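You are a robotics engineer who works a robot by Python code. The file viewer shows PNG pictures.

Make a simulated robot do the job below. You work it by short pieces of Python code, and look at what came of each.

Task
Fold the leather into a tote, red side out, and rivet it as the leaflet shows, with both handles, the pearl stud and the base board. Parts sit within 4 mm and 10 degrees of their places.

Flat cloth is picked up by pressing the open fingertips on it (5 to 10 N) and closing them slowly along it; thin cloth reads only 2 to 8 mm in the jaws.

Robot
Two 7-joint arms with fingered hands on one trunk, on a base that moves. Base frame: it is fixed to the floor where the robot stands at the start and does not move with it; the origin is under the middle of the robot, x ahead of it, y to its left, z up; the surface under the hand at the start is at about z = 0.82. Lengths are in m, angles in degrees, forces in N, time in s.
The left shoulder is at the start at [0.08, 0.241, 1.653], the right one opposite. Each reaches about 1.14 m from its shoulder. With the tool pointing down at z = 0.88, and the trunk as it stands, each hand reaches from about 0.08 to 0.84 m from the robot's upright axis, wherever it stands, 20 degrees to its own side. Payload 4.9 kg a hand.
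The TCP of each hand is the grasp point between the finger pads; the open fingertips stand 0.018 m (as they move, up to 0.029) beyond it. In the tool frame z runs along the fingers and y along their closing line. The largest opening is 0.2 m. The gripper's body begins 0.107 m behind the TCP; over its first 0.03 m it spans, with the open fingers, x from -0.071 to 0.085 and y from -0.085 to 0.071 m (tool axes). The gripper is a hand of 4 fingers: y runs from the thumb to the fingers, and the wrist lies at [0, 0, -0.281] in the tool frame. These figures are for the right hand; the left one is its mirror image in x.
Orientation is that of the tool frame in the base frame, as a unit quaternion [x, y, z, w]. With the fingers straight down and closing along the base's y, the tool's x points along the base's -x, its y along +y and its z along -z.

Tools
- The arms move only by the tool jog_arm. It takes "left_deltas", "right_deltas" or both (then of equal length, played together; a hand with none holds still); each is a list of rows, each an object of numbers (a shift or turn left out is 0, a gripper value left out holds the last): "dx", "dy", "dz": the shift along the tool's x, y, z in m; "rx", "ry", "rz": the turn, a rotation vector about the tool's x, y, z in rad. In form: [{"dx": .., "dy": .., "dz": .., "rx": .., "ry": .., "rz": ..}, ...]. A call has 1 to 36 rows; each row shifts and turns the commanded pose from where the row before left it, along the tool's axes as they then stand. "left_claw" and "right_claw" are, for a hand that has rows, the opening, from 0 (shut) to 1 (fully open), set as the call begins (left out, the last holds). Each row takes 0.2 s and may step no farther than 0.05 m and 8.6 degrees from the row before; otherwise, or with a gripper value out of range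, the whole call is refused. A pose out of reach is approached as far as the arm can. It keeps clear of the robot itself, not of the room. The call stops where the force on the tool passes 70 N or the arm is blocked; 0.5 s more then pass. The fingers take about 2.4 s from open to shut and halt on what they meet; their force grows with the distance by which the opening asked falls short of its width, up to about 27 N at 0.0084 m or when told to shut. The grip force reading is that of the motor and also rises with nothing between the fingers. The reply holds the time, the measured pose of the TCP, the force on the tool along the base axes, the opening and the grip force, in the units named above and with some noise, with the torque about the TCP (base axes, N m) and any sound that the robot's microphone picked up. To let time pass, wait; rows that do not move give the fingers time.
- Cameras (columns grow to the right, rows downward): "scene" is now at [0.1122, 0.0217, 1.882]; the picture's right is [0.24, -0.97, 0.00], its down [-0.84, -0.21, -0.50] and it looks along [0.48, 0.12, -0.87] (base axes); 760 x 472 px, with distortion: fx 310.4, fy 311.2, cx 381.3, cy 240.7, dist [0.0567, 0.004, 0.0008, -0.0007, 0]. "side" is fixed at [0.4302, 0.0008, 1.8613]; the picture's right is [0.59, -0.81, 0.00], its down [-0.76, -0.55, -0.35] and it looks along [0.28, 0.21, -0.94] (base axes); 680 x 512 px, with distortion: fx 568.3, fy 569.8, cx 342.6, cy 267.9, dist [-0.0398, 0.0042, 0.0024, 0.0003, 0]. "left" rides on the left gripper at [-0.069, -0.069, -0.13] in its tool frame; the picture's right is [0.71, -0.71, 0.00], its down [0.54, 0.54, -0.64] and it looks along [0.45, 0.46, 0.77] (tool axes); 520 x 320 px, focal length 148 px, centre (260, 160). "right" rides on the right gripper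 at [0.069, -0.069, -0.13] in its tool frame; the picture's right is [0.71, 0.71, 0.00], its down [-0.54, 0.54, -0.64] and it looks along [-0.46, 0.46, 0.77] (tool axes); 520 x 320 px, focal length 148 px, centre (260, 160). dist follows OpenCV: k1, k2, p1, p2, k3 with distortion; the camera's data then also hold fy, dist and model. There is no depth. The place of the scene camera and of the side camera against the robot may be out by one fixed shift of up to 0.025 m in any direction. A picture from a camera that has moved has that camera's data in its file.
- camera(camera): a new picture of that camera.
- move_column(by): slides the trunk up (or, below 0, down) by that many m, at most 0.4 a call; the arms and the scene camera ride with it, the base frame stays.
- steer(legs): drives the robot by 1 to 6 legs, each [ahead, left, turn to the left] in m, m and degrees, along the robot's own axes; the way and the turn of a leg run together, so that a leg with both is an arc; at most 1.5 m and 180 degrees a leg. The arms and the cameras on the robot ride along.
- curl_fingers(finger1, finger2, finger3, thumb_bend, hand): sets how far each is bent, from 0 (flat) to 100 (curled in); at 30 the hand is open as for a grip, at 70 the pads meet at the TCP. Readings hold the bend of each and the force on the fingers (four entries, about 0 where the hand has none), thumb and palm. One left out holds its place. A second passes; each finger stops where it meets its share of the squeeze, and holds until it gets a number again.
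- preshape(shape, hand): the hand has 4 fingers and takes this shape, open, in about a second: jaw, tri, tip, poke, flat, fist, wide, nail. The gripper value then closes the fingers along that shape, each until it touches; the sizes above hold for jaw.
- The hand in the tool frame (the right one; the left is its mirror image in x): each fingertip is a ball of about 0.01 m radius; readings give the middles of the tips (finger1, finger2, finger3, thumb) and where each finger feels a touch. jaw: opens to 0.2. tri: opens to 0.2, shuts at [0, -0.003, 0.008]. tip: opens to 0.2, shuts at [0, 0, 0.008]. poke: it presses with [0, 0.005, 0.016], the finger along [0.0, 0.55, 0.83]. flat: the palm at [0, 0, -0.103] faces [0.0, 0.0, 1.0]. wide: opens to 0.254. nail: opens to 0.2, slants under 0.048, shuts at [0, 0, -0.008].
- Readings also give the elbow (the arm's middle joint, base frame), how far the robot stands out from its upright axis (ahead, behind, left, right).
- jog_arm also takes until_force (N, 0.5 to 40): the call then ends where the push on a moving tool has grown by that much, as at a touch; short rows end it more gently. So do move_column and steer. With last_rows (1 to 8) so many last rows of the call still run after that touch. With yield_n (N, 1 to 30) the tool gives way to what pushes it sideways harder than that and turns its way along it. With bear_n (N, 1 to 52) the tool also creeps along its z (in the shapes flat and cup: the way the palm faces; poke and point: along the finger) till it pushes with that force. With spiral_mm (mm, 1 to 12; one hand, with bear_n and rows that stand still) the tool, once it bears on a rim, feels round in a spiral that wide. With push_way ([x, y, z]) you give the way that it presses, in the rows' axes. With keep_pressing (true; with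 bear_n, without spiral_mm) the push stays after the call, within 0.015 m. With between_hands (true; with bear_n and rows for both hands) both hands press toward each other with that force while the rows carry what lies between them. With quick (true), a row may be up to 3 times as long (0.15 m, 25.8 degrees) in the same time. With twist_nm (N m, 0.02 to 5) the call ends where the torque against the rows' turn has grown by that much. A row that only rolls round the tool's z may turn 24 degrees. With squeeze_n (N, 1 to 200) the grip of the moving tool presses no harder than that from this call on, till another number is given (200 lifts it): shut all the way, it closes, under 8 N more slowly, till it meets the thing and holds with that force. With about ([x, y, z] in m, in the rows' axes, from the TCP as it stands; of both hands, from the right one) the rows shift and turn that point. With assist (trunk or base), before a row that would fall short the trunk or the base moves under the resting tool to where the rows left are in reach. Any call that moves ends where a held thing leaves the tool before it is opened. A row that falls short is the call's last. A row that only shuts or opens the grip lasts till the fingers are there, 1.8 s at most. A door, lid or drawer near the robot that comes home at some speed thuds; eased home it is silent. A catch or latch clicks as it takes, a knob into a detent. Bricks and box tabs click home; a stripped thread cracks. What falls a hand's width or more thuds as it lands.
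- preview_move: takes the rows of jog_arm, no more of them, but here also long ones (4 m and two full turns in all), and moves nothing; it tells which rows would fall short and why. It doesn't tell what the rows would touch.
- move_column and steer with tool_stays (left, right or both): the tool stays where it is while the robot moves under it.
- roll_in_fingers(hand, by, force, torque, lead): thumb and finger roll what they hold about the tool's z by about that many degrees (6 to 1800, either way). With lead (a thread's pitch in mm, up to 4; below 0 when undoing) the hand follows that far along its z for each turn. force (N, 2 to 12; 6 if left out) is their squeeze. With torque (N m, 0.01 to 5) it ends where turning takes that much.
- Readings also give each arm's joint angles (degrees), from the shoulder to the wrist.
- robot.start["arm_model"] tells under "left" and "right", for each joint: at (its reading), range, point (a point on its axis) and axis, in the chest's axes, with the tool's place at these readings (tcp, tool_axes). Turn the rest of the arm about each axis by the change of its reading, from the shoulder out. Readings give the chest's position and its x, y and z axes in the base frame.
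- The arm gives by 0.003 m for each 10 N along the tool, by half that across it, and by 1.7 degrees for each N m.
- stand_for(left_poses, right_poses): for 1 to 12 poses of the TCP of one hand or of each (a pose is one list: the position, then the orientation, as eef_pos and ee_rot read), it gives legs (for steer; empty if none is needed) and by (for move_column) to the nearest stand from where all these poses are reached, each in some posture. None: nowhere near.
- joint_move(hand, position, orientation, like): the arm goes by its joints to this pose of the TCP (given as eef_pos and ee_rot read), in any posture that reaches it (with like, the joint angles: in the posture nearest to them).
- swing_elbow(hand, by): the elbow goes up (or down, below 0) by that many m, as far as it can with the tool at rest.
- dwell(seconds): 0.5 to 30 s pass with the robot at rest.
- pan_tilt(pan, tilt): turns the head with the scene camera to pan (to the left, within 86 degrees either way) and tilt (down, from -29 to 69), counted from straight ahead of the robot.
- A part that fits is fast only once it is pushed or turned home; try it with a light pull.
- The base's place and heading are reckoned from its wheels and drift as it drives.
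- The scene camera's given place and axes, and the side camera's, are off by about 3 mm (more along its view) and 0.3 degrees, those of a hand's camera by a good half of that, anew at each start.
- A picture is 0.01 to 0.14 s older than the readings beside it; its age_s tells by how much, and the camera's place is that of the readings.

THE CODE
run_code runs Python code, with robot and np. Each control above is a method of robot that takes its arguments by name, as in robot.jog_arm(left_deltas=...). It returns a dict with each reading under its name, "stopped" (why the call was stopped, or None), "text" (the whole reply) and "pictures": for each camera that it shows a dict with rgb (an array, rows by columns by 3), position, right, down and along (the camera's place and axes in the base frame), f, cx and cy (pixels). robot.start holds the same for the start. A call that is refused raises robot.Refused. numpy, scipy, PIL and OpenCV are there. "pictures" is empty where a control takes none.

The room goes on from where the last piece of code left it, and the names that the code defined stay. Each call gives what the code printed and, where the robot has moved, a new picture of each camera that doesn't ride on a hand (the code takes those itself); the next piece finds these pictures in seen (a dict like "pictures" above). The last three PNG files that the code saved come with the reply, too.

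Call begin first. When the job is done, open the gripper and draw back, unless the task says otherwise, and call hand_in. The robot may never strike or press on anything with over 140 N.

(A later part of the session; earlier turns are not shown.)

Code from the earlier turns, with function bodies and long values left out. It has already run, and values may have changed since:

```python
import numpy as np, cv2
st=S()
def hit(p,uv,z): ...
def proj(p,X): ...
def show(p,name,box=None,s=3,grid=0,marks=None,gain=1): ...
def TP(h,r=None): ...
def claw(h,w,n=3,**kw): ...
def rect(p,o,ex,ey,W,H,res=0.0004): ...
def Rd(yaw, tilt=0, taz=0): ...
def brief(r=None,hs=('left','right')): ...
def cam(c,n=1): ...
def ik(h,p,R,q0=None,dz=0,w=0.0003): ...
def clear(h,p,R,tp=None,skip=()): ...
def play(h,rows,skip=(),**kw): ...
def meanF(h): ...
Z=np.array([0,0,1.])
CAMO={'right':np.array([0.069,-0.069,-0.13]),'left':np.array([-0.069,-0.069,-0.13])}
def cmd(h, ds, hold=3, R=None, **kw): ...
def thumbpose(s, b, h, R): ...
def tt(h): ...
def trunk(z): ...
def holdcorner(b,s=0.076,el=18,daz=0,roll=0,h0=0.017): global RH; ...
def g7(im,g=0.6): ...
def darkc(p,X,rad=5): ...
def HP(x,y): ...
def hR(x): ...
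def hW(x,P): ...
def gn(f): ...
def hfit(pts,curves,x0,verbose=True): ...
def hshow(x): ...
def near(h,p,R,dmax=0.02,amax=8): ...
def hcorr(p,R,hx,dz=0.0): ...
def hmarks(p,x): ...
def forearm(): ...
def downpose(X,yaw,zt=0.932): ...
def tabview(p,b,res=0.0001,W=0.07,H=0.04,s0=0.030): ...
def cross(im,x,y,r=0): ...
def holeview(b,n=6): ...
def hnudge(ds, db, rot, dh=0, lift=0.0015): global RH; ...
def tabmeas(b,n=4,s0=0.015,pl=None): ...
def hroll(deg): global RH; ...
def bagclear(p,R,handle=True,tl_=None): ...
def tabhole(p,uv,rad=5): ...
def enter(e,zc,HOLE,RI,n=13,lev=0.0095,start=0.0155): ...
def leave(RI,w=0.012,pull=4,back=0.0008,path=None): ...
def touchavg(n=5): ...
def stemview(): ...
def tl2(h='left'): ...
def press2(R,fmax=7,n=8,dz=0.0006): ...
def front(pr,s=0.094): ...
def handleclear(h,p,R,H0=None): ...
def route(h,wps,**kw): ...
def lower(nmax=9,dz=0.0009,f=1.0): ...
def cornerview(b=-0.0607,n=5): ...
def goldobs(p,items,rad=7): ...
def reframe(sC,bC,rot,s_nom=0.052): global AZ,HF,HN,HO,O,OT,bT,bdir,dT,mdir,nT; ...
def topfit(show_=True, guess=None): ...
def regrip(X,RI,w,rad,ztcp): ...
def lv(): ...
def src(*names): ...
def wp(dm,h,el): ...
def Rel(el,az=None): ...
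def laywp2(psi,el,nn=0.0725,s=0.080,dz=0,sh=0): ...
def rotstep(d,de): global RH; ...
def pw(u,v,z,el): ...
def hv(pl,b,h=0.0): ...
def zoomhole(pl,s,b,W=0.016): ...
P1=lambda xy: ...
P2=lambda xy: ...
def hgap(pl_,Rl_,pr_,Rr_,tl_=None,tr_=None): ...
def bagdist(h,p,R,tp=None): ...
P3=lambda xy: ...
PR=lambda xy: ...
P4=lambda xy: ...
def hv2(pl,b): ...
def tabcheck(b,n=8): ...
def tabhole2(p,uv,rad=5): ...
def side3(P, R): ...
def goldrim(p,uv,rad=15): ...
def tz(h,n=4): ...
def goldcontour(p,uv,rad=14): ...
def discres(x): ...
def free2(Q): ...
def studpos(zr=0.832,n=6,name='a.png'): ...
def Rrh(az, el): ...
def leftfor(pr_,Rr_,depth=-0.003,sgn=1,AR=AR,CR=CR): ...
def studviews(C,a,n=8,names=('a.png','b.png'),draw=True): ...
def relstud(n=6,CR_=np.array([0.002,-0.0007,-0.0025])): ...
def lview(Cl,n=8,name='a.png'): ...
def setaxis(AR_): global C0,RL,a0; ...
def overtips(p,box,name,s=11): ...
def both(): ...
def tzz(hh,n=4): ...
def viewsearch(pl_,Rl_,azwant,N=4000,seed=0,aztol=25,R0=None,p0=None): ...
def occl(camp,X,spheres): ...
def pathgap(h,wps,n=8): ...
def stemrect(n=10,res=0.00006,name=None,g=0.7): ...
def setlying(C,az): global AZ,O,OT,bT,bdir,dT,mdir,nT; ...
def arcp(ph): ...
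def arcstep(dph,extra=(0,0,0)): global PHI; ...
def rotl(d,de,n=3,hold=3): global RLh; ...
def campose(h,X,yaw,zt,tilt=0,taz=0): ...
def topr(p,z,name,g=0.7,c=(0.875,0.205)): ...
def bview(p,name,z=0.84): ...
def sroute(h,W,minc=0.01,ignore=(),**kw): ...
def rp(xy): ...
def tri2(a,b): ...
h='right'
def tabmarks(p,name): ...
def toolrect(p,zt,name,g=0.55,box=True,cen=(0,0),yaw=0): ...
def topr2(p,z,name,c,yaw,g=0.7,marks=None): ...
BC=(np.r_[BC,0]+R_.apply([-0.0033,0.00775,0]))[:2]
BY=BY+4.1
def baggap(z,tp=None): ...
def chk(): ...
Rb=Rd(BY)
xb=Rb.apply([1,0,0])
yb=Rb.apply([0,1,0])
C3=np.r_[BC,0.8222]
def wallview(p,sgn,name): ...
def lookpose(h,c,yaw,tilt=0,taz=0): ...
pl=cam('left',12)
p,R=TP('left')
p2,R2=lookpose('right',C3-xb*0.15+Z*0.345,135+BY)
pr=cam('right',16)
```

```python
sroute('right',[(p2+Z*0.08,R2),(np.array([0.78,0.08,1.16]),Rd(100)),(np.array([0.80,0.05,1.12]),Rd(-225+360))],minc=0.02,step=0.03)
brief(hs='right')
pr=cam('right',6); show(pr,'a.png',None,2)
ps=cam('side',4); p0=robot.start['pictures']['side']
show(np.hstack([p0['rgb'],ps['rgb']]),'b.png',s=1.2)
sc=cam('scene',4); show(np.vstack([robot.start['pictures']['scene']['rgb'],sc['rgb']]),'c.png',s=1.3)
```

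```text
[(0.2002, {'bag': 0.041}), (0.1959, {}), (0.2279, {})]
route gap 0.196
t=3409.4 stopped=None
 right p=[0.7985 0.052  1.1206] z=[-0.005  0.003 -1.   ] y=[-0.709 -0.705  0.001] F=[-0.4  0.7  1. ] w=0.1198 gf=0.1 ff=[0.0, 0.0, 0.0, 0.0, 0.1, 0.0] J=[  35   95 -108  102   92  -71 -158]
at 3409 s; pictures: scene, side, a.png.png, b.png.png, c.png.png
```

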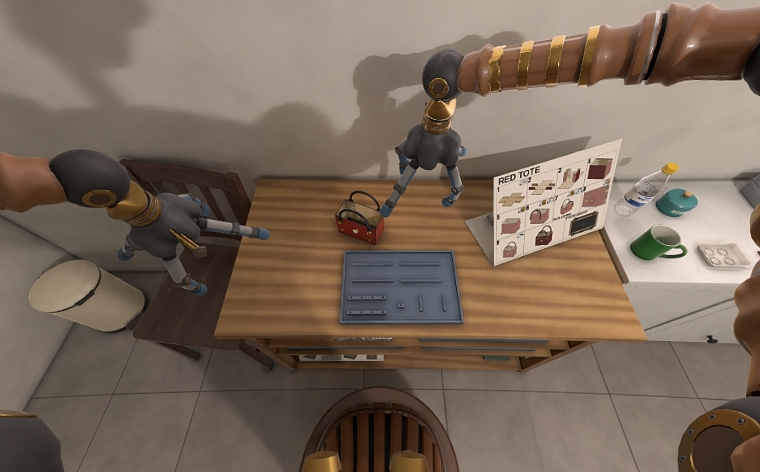

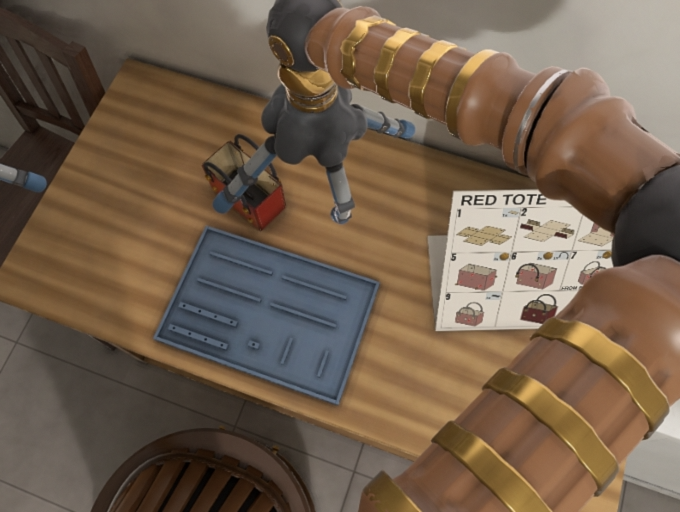

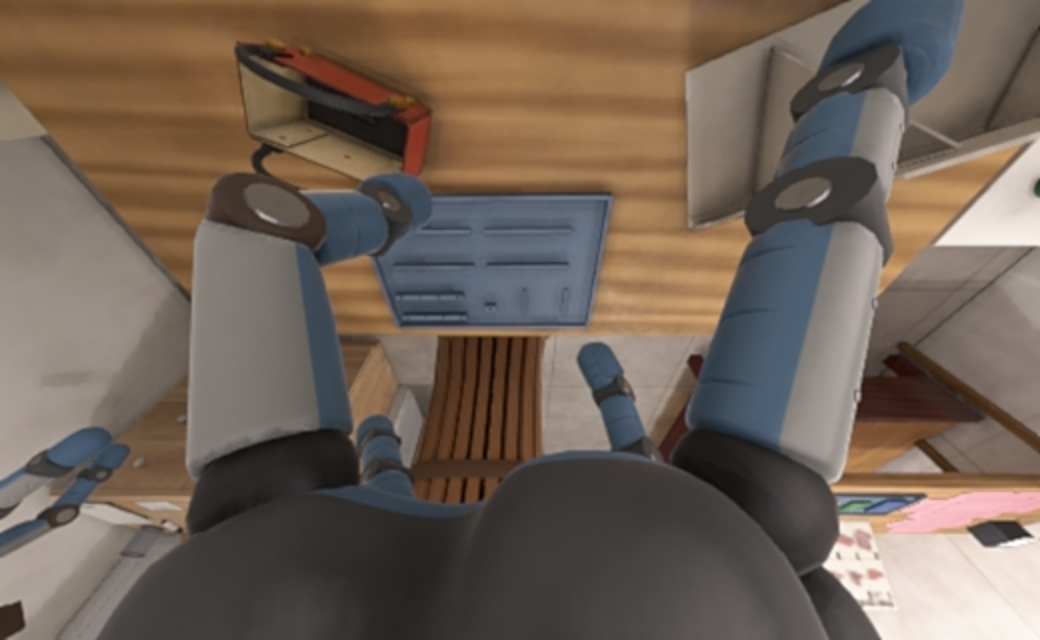

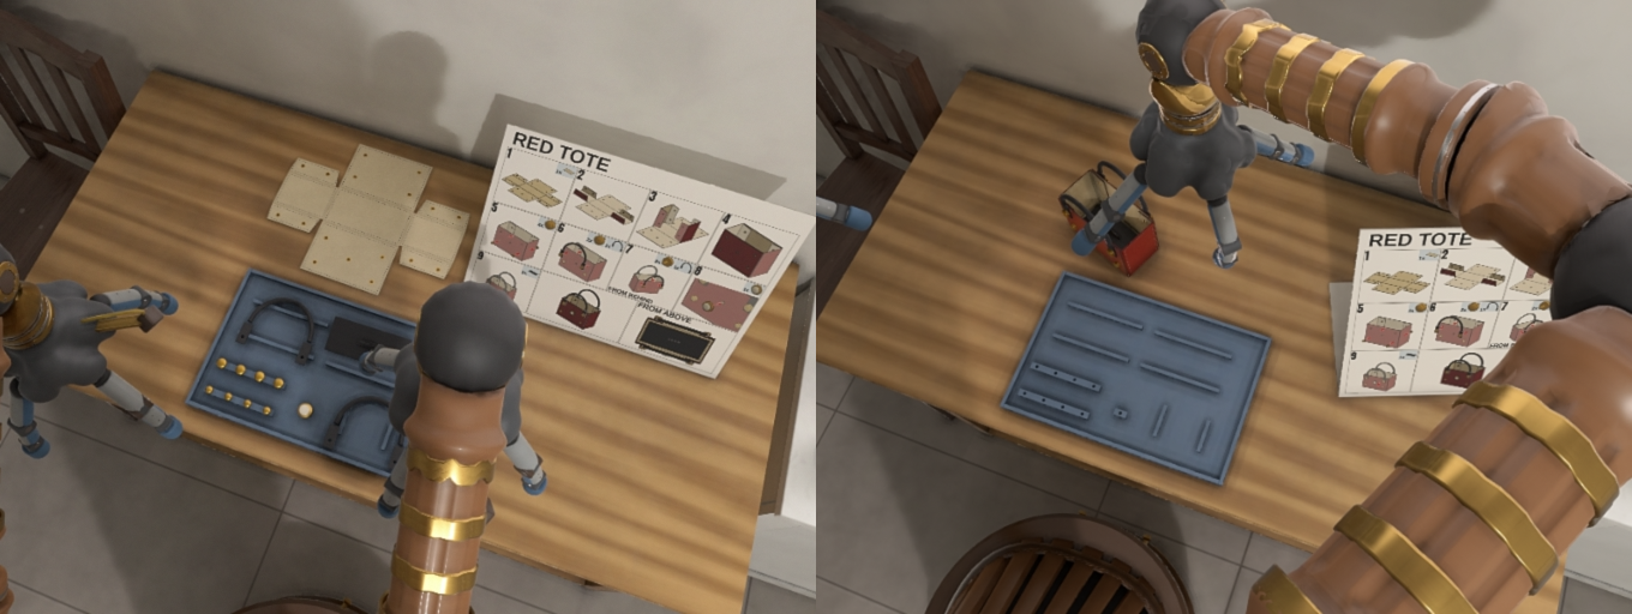

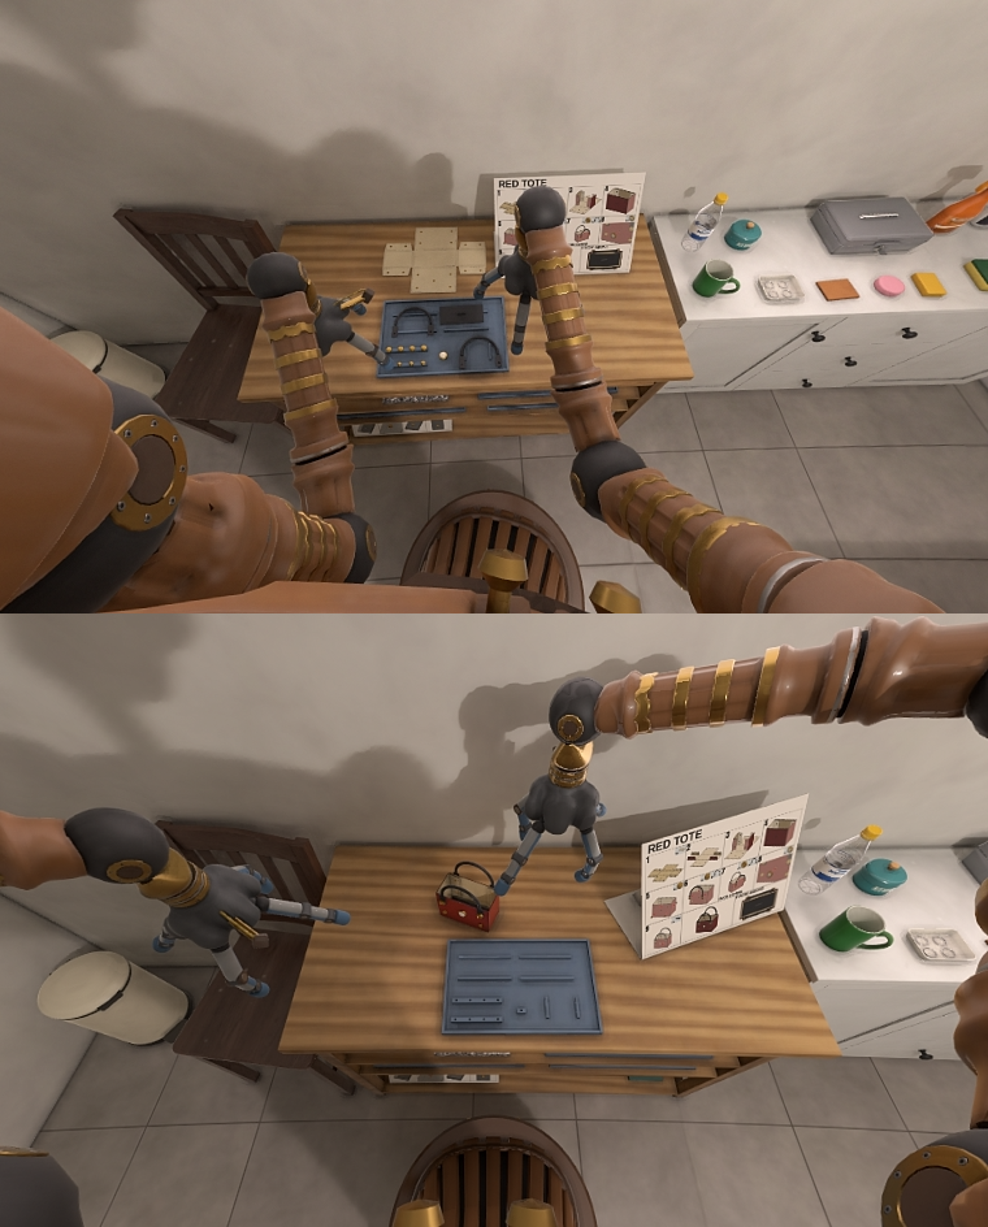

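```python
sroute('right',[(np.array([0.76,0.02,1.17]),Rd(60)),(np.array([0.70,0.04,1.17]),Rd(0))],minc=0.02,step=0.03)
ps=cam('side',8); sc=cam('scene',8)
def rayz(p,uv,z): return hit(p,np.array(uv,float),z)[0]
print('old L,R',rayz(ps,(383.5,245.5),0.822),rayz(ps,(596,315),0.822),'old TL',rayz(ps,(422.5,103.5),1.085))
print('now L,R',rayz(ps,(435,331),0.822),rayz(ps,(660,326),0.822),'TL',rayz(ps,(452,190),1.085))
show(ps,'a.png',(400,160,680,360),4)
show(sc,'b.png',(450,120,720,290),4)
```

```text
[(0.2566, {}), (0.3039, {})]
route gap 0.257
old L,R [ 0.8456 -0.057   0.822 ] [ 0.849  -0.4813  0.822 ] old TL [ 0.9936 -0.0549  1.085 ]
now L,R [ 0.715  -0.2016  0.822 ] [ 0.8697 -0.6016  0.822 ] TL [ 0.8568 -0.1434  1.085 ]
at 3414 s; pictures: scene, side, a.png.png, b.png.png
```

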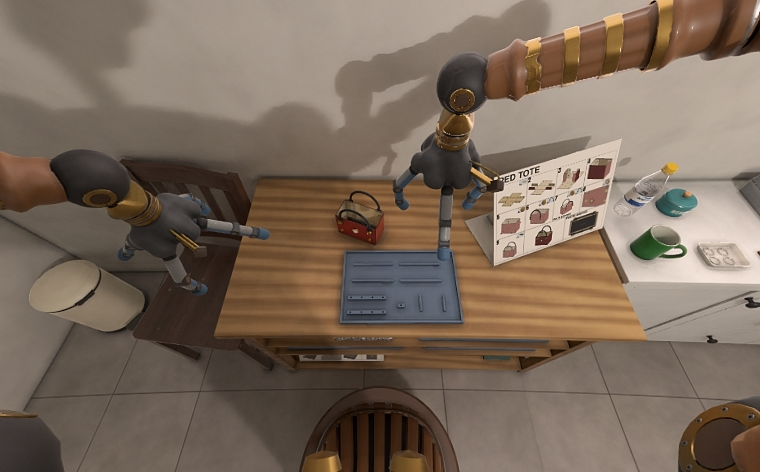

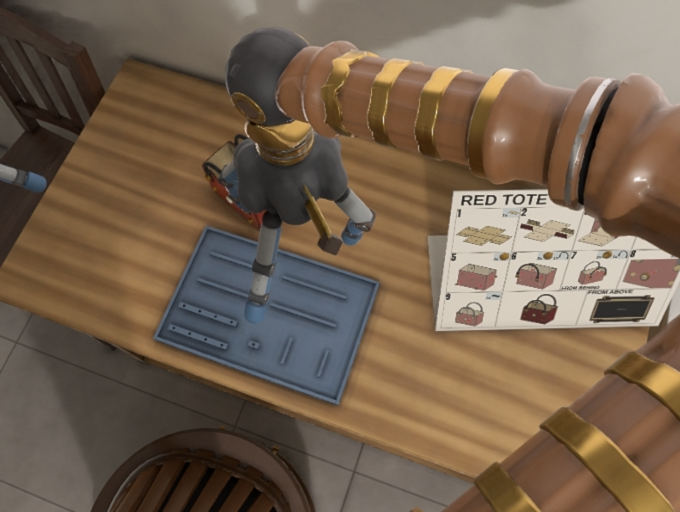

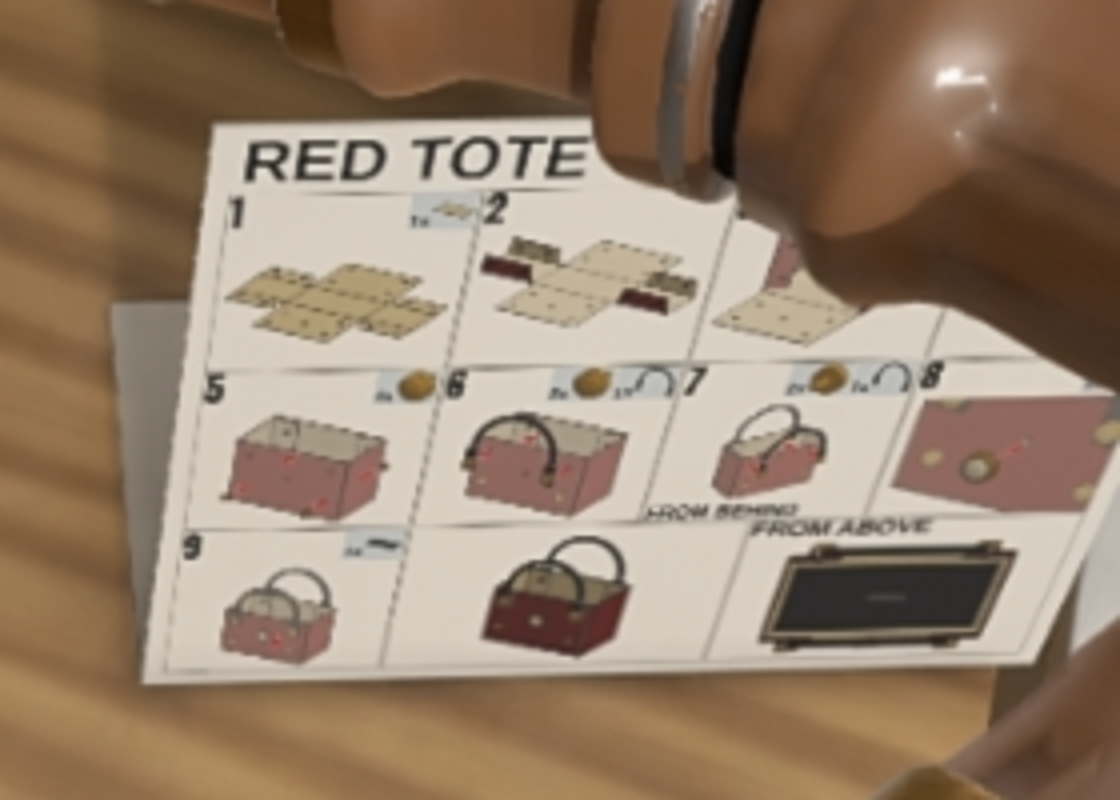

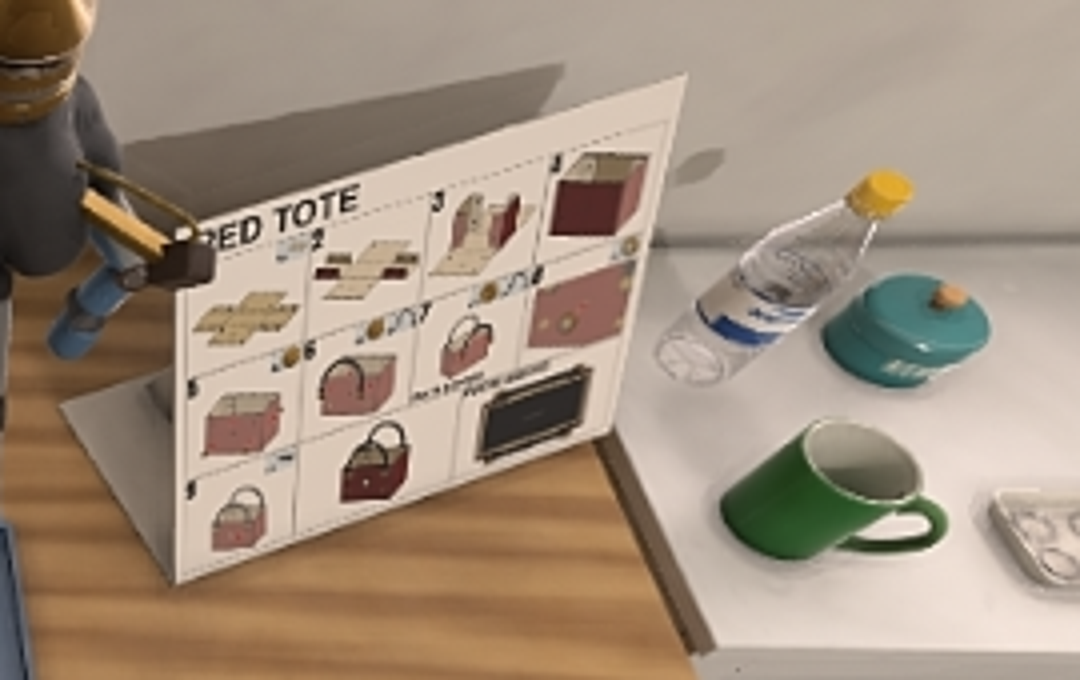

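```python
L0=np.array([0.715,-0.2016]); R0_=np.array([0.8697,-0.6016]); wd=(R0_-L0)/np.linalg.norm(R0_-L0); nb=np.array([-wd[1],wd[0]]); LY=np.degrees(np.arctan2(wd[1],wd[0])); print(wd,nb,LY)
TL=np.array([0.8568,-0.1434,1.085]); RS=Rd(LY,15,LY)
GS=TL+np.r_[wd*0.035-nb*0.0127,-0.022]; PS=GS-RS.apply([0,0,0.008])
claw(h,0.06,n=3,squeeze_n=200)
sroute(h,[(np.array([0.78,-0.04,1.18]),Rd(-40,8,LY)),(PS+Z*0.075,RS)],minc=0.02,step=0.025); brief(hs=h)
pr=cam('right',8); PL1=pr
show(pr,'a.png',None,2,marks=list(proj(pr,np.array([TL,TL+np.r_[wd*0.1,0],TL+np.r_[wd*0.3,0],np.r_[L0,0.822],GS]))))
```

```text
[ 0.3607 -0.9327] [0.9327 0.3607] -68.85602167390115
[(0.3294, {}), (0.3752, {'leaflet': 0.049})]
route gap 0.339
t=3419.0 stopped=None
 right p=[ 0.8573 -0.1775  1.1475] z=[ 0.09  -0.238 -0.967] y=[ 0.934  0.357 -0.001] F=[-0.2  0.1  0.5] w=0.0590 gf=0.1 ff=[0.0, 0.0, 0.1, 0.0, 0.1, 0.0] J=[  45  105 -117   99   88  -69   32]
at 3419 s; pictures: scene, side, a.png.png
```

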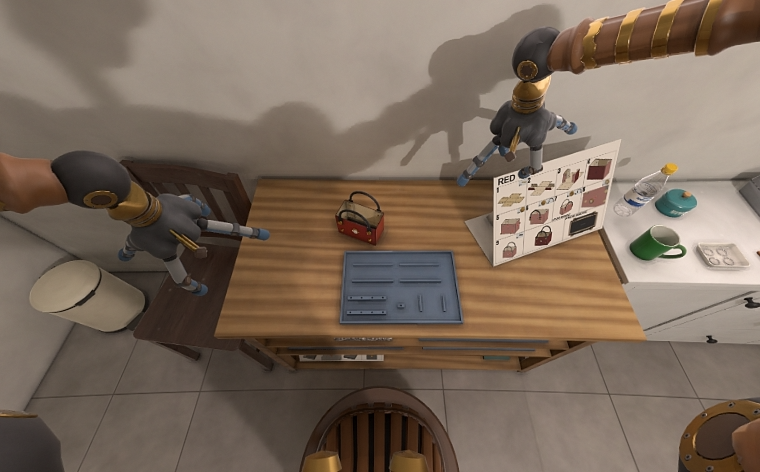

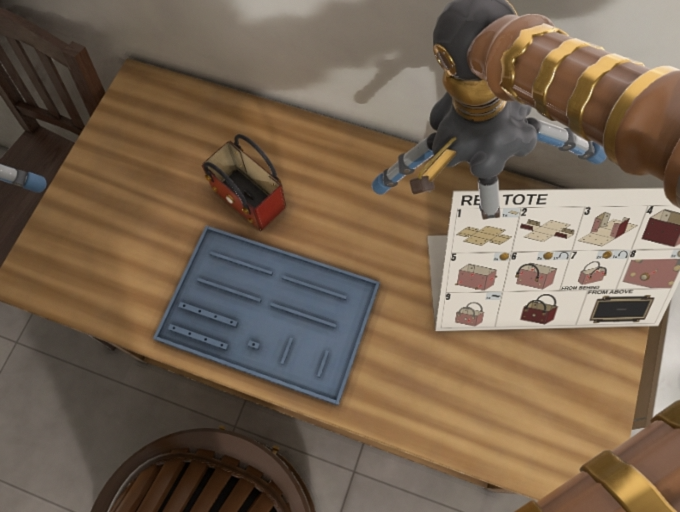

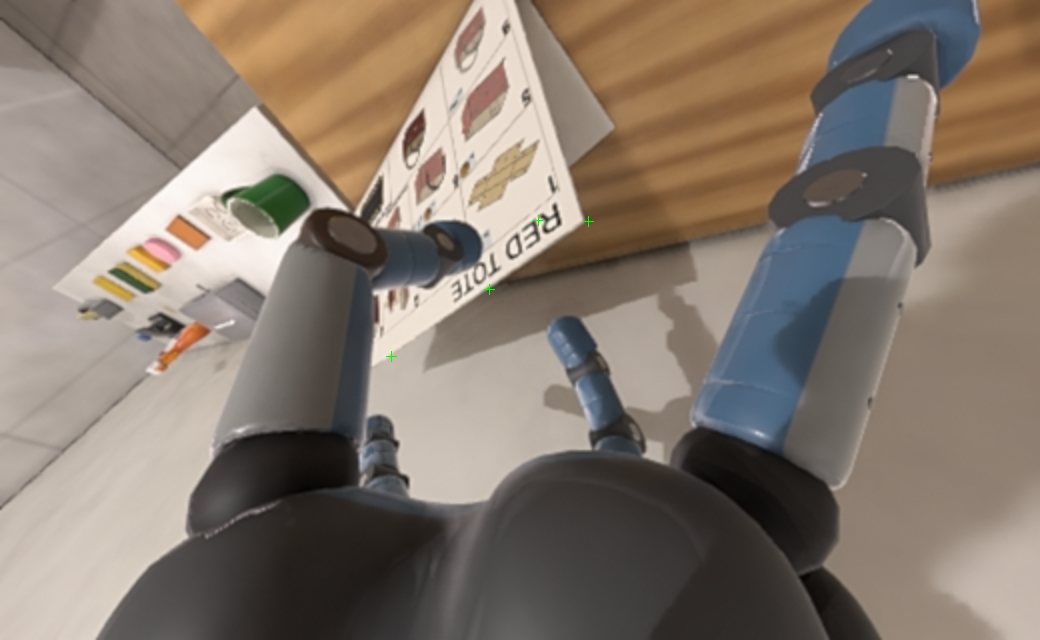

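```python
def tri_rays(obs):
    A=[];B=[]
    for p,uv in obs:
        d=hit(p,np.array(uv,float),0.9)[0]-p['position']; d/=np.linalg.norm(d); M=np.eye(3)-np.outer(d,d); A.append(M); B.append(M@p['position'])
    X=np.linalg.lstsq(np.vstack(A),np.concatenate(B),rcond=None)[0]; return X,np.linalg.norm(np.vstack(A)@X-np.concatenate(B))
print(tri_rays([(PL1,(291.3,111.2)),(ps,(452.7,190.6))]))
TL2=hit(PL1,np.array([291.3,111.2]),1.085)[0]; print(TL2)
GS=TL2+np.r_[wd*0.035-nb*0.0115,-0.023]; PS=GS-RS.apply([0,0,0.008])
p=TP(h)[0]; d=PS+np.r_[nb*0.008,0.035]-p
SL=('leaflet','leafbase')
cmd(h,[d/3]*3,R=RS,hold=2,skip=SL); tl2(h)
for i in range(4):
    cmd(h,[np.r_[-nb*0.001,-0.035/8]]*2,R=RS,hold=2,skip=SL); tl2(h); assert max(st.r['right_finger forces'])<0.6
pr=cam('right',6); show(pr,'a.png',None,2)
```

```text
(array([ 0.851 , -0.1444,  1.0946]), np.float64(0.0005131755653894282))
[ 0.857  -0.1465  1.085 ]
z 1.1032 [ 0.8652 -0.1799] F [ 0.5 -0.  -0.2] [0.1, 0.0, 0.1, 0.0, 0.0, 0.0] w 0.059
z 1.0941 [ 0.8626 -0.1818] F [ 0.2  0.3 -0.4] [0.0, 0.0, 0.0, 0.0, 0.0, 0.0] w 0.059
z 1.0851 [ 0.8618 -0.1826] F [ 0.8  0.1 -0.4] [0.0, 0.0, 0.1, 0.0, 0.0, 0.0] w 0.059
z 1.0771 [ 0.8596 -0.1829] F [ 0.1  0.4 -0.1] [0.0, 0.0, 0.0, 0.0, 0.0, 0.1] w 0.059
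z 1.0703 [ 0.8576 -0.1828] F [ 0.1  0.1 -0. ] [0.0, 0.1, 0.0, 0.0, 0.0, 0.0] w 0.059
at 3424 s; pictures: scene, side, a.png.png
```

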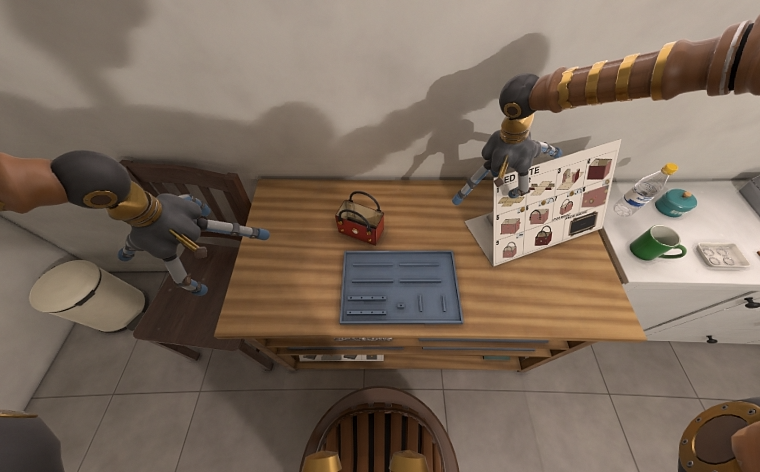

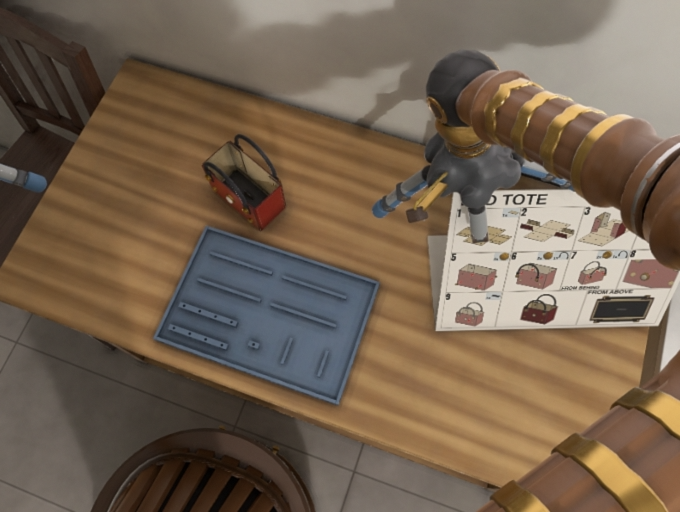

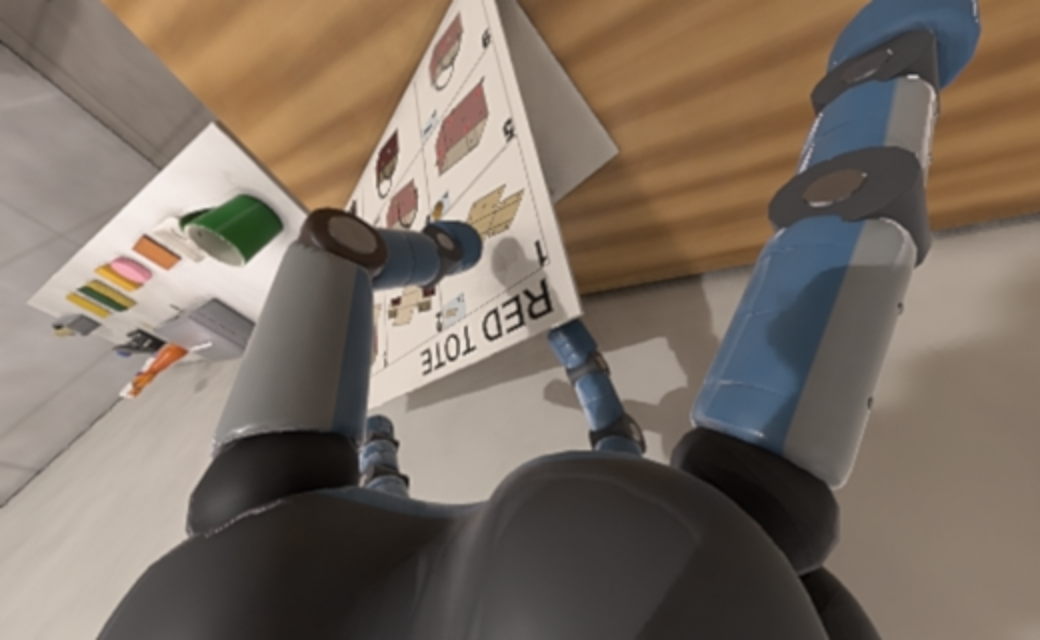

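```python
TL3,err=tri_rays([(PL1,(291.3,111.2)),(pr,(290.0,158.8)),(ps,(452.7,190.6))]); print(TL3,err)
zc=TP(h)[0][2]-0.0077; G3=TL3+np.r_[wd*0.035-nb*((TL3[2]-zc)*0.577-0.002),zc-TL3[2]]; d=G3-RS.apply([0,0,0.008])-TP(h)[0]; print(d)
dn=float(d[:2]@nb); dz=max(0,TL3[2]-0.025-zc); cmd(h,[np.r_[nb*(dn+dz*0.577),dz]/2]*2,R=RS,hold=3,skip=SL); tl2(h)
claw(h,0.024,n=4,squeeze_n=8,skip=SL); tl2(h); print(st.r.get('right_touch'))
claw(h,0.0,n=8,squeeze_n=8,skip=SL); tl2(h); print(st.r.get('right_touch'),tt(h).round(4))
pr=cam('right',4); show(pr,'a.png',None,2)
```

```text
[ 0.8522 -0.1447  1.0923] 0.0006172843580869193
[-0.0076  0.0019  0.    ]
z 1.0733 [ 0.8553 -0.1832] F [ 0.   0.3 -0.2] [0.0, 0.0, 0.0, 0.1, 0.0, 0.1] w 0.059
z 1.0733 [ 0.8552 -0.1833] F [-0.2 -0.  -0.1] [0.0, 0.0, 0.0, 0.0, 0.0, 0.1] w 0.024
None
z 1.0730 [ 0.8552 -0.1833] F [-0.1  0.3  0.1] [0.0, 6.9, 0.0, 0.0, 6.3, 0.0] w 0.0015
[None, [0.0, 0.0049, 0.0051], None, [0.0009, -0.0029, 0.011]] [[ 0.1156  0.      0.0058]
 [ 0.0001  0.0112  0.0082]
 [-0.1235 -0.      0.0044]
 [-0.0001 -0.0086  0.0064]]
at 3430 s; pictures: scene, side, a.png.png
```

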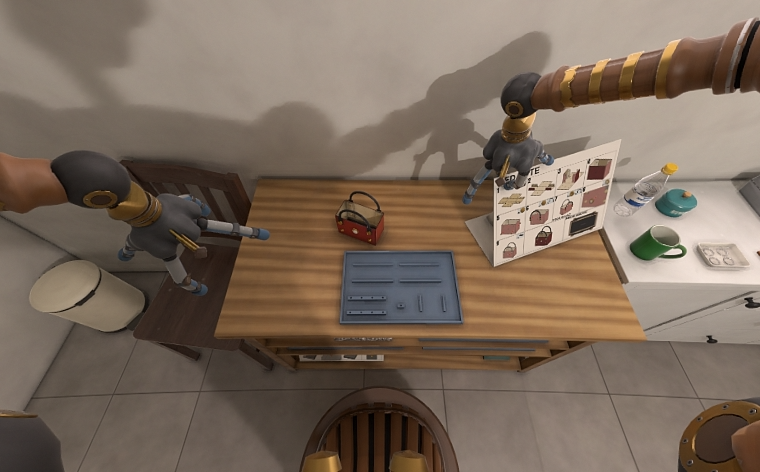

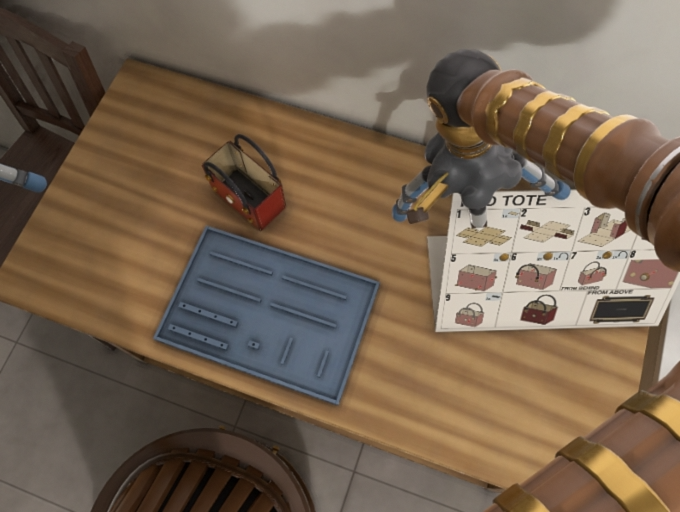

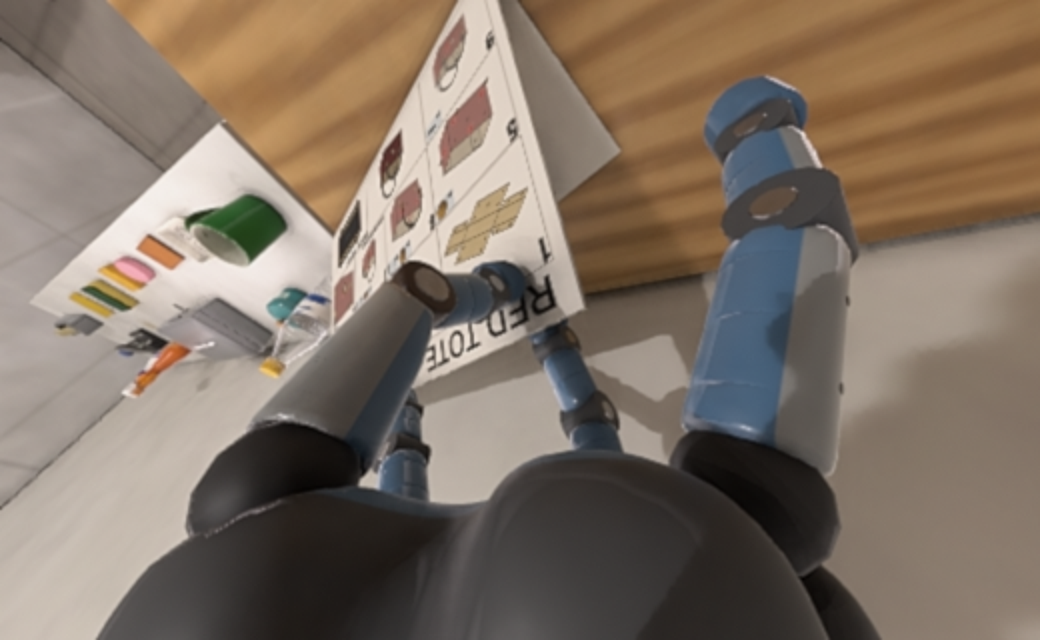

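```python
DG=np.array([0.128,0.094,0]); yawS=LY
def slide(frac,dyaw,n=6,dz=0):
    global RS,yawS
    rows=[]
    for i in range(n):
        yawS+=dyaw/n; R2=Rd(yawS,15,yawS); dd=DG*frac/n+Z*dz/n+RS.apply([0,0,0.008])-R2.apply([0,0,0.008]); e=RS.inv().apply(dd); rv=(RS.inv()*R2).as_rotvec()
        rows.append(dict(dx=float(e[0]),dy=float(e[1]),dz=float(e[2]),rx=float(rv[0]),ry=float(rv[1]),rz=float(rv[2]))); RS=R2
    r=play('right',rows+[dict(dx=0)]*3,skip=SL); tl2('right'); print('   ',st.r.get('right_touch')); return r
print(clear('right',np.array([0.984,-0.089,1.073]),Rd(-89.5,15,-89.5),tt('right')), ik('right',np.array([0.984,-0.089,1.073]),Rd(-89.5,15,-89.5),q0=np.array(st.r['right_joint angles'])))
for i in range(3):
    slide(1/9,-2.3,n=6)
    if np.linalg.norm(meanF(h))>9: break
ps=cam('side',4); show(ps,'a.png',(360,100,680,360),3.4)
pr=cam('right',3); show(pr,'b.png',None,2)
```

```text
{'wall': 0.040250615679663815, 'table': 0.20697814859367195, 'tray': 0.2834489810146933, 'chairback': 0.6156999465241674, 'cabinet': 0.40319418636800086, 'leaflet': 0.08630372939443948, 'leafbase': 0.24528583260846287, 'trayin': 0.2960968312198911, 'bag': 0.17127508499687452, 'other': 0.464257975579973} (array([  21.4228,   90.6015, -117.3503,   58.9113,   92.6415,  -76.0035,   38.133 ]), np.float64(3.7864030053099112e-06), np.float64(0.001542020789503641))
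z 1.0730 [ 0.8683 -0.1734] F [-0.3 -0.2 -0.2] [0.0, 7.2, 0.0, 0.0, 6.6, 0.0] w 0.0017
    [None, [-0.0016, 0.0041, 0.0046], None, [0.0012, -0.0014, 0.0109]]
z 1.0718 [ 0.8835 -0.162 ] F [-0.1 -0.4 -0.2] [0.1, 7.6, 0.1, 0.0, 7.1, 0.0] w 0.0017
    [None, [-0.0014, 0.0038, 0.0049], None, [0.0009, -0.0014, 0.0109]]
z 1.0733 [ 0.8982 -0.1531] F [ 0.4 -0.1  0.1] [0.0, 7.1, 0.0, 0.0, 6.5, 0.1] w 0.0013
    [None, [-0.0008, 0.0036, 0.0054], None, [0.0011, -0.0017, 0.0102]]
at 3436 s; pictures: scene, side, a.png.png, b.png.png
```

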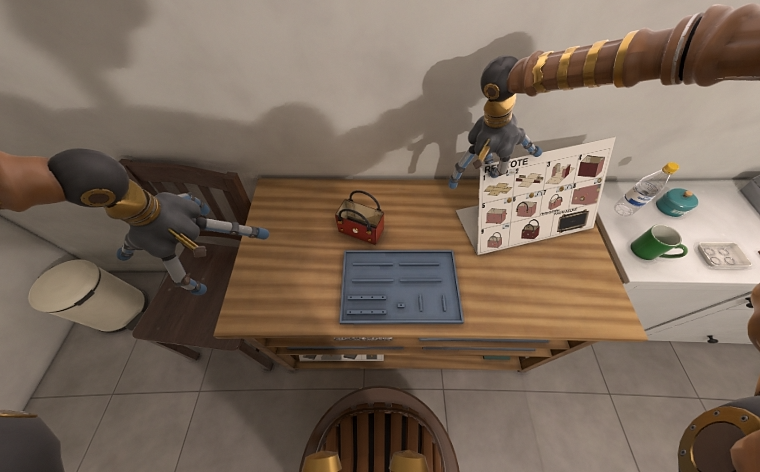

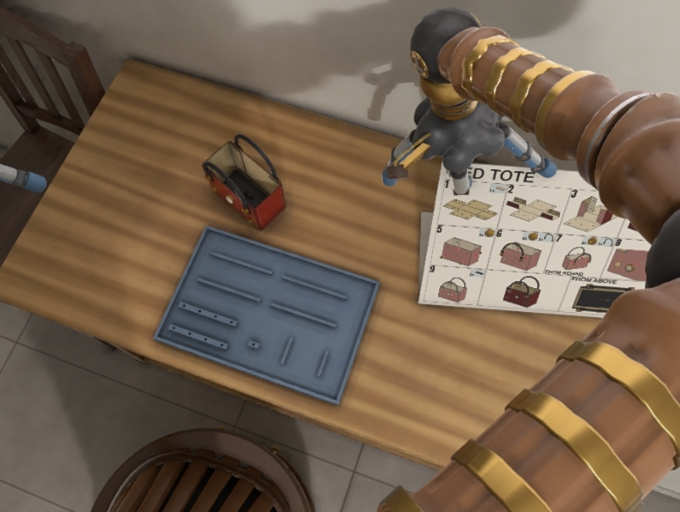

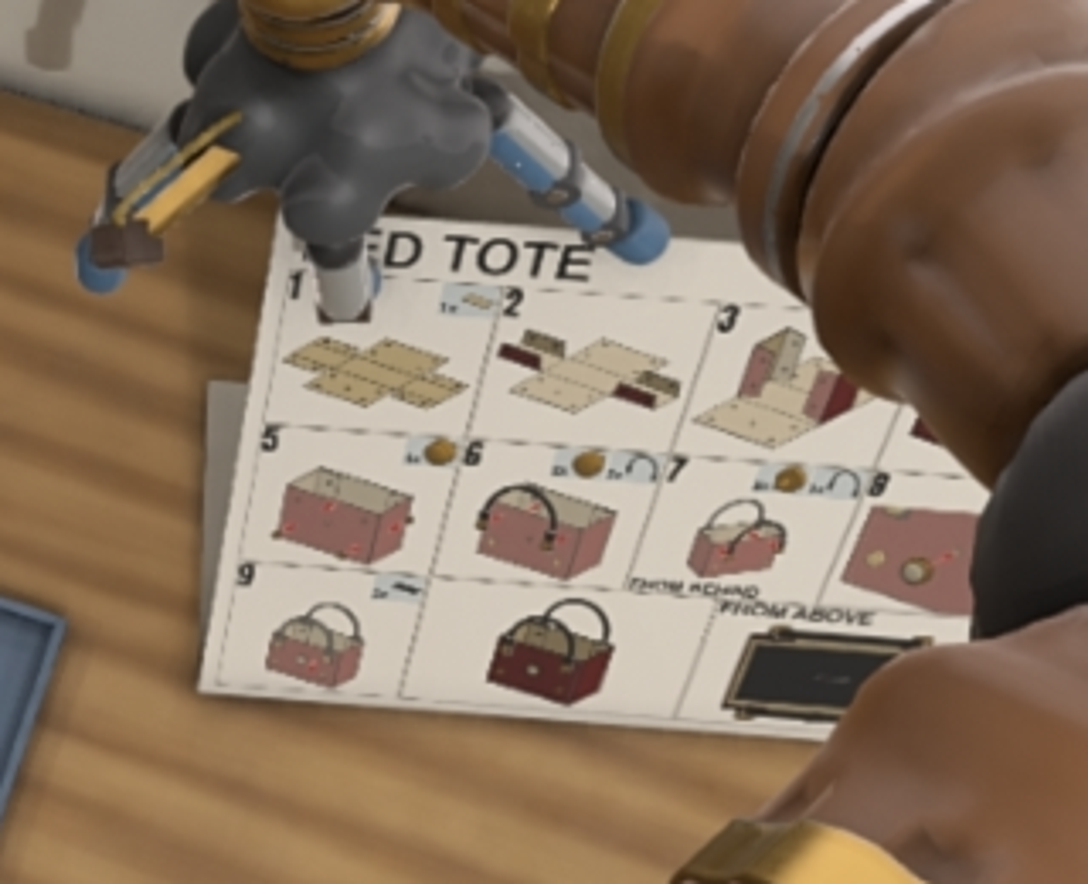

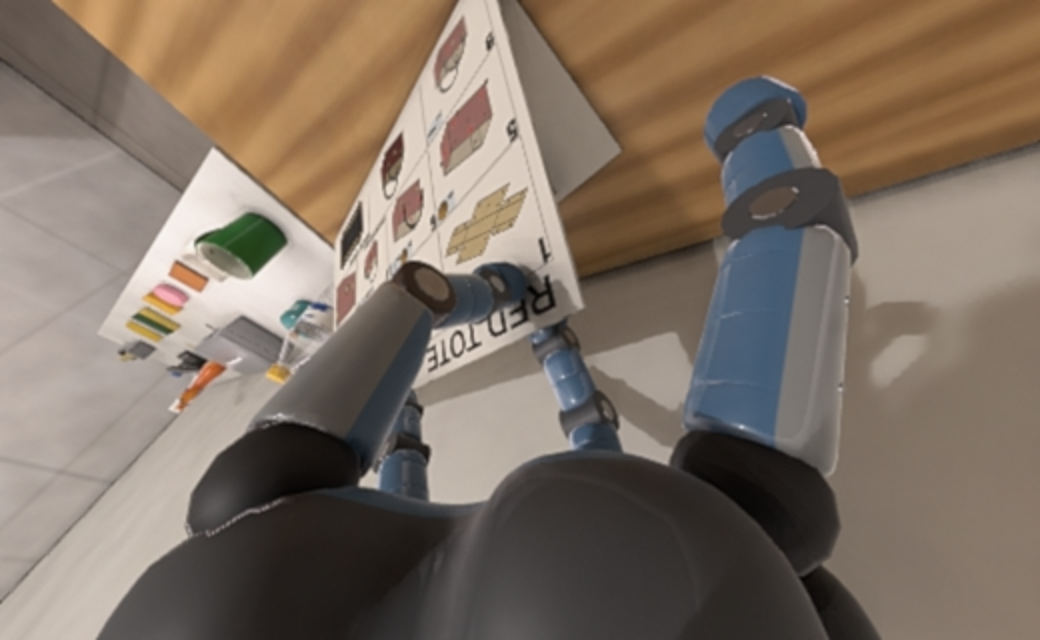

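```python
import inspect
for i in range(3):
    r=slide(1/9,-2.3,n=6)
```

```text
z 1.0727 [ 0.9116 -0.1427] F [ 0.6 -0.5  0.4] [0.1, 8.4, 0.1, 0.0, 7.7, 0.0] w 0.0019
    [None, [-0.0005, 0.0039, 0.0051], None, [0.0009, -0.0024, 0.0111]]
z 1.0740 [ 0.9263 -0.1316] F [ 0.2 -0.6  0. ] [0.0, 8.2, 0.1, 0.1, 7.5, 0.0] w 0.0019
    [None, [-0.001, 0.0037, 0.0049], None, [0.0008, -0.001, 0.0098]]
z 1.0729 [ 0.9397 -0.1207] F [-0.  -0.4  0.3] [0.0, 8.2, 0.0, 0.0, 8.3, 0.0] w 0.0019
    [None, [-0.0007, 0.0039, 0.0048], None, [0.0016, -0.0028, 0.0097]]
at 3442 s; pictures: scene, side
```

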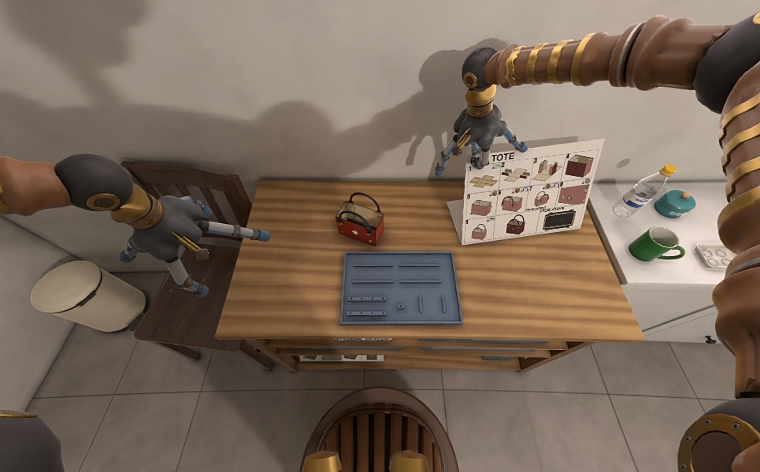

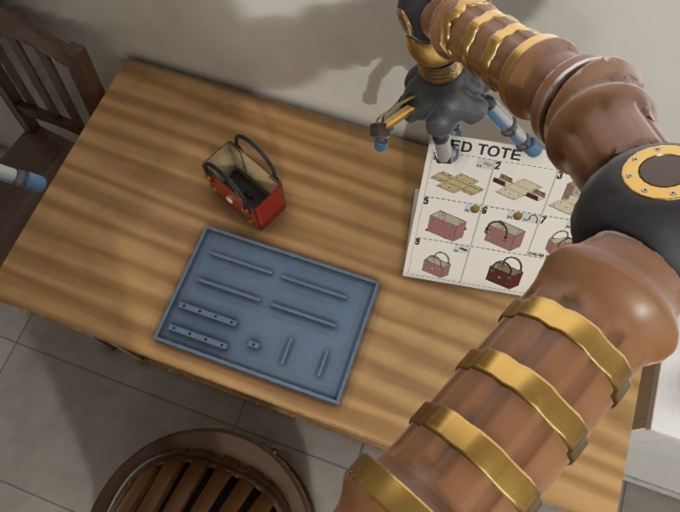

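```python
for i in range(2):
    r=slide(1/9,-2.3,n=6)
from PIL import Image
ps=robot.camera(camera='side')['pictures']['side']
p0=robot.start['pictures']['side']
a=np.concatenate([p0['rgb'][60:360,340:660],ps['rgb'][60:360,340:660]],1)
Image.fromarray(a).resize((a.shape[1]*2,a.shape[0]*2),Image.BICUBIC).save('cmp.png')
```

```text
z 1.0738 [ 0.9553 -0.1091] F [-0.2  0.  -1.1] [0.0, 8.4, 0.1, 0.1, 7.8, 0.0] w 0.0021
    [None, [-0.0009, 0.0045, 0.0046], None, [0.0016, -0.0012, 0.0104]]
z 1.0732 [ 0.9684 -0.1006] F [-0.2 -0.4 -0.9] [0.0, 8.6, 0.0, 0.0, 8.0, 0.0] w 0.0021
    [None, [-0.0009, 0.0036, 0.0048], None, [0.0011, -0.0013, 0.0103]]
at 3446 s; pictures: scene, side, cmp.png
```

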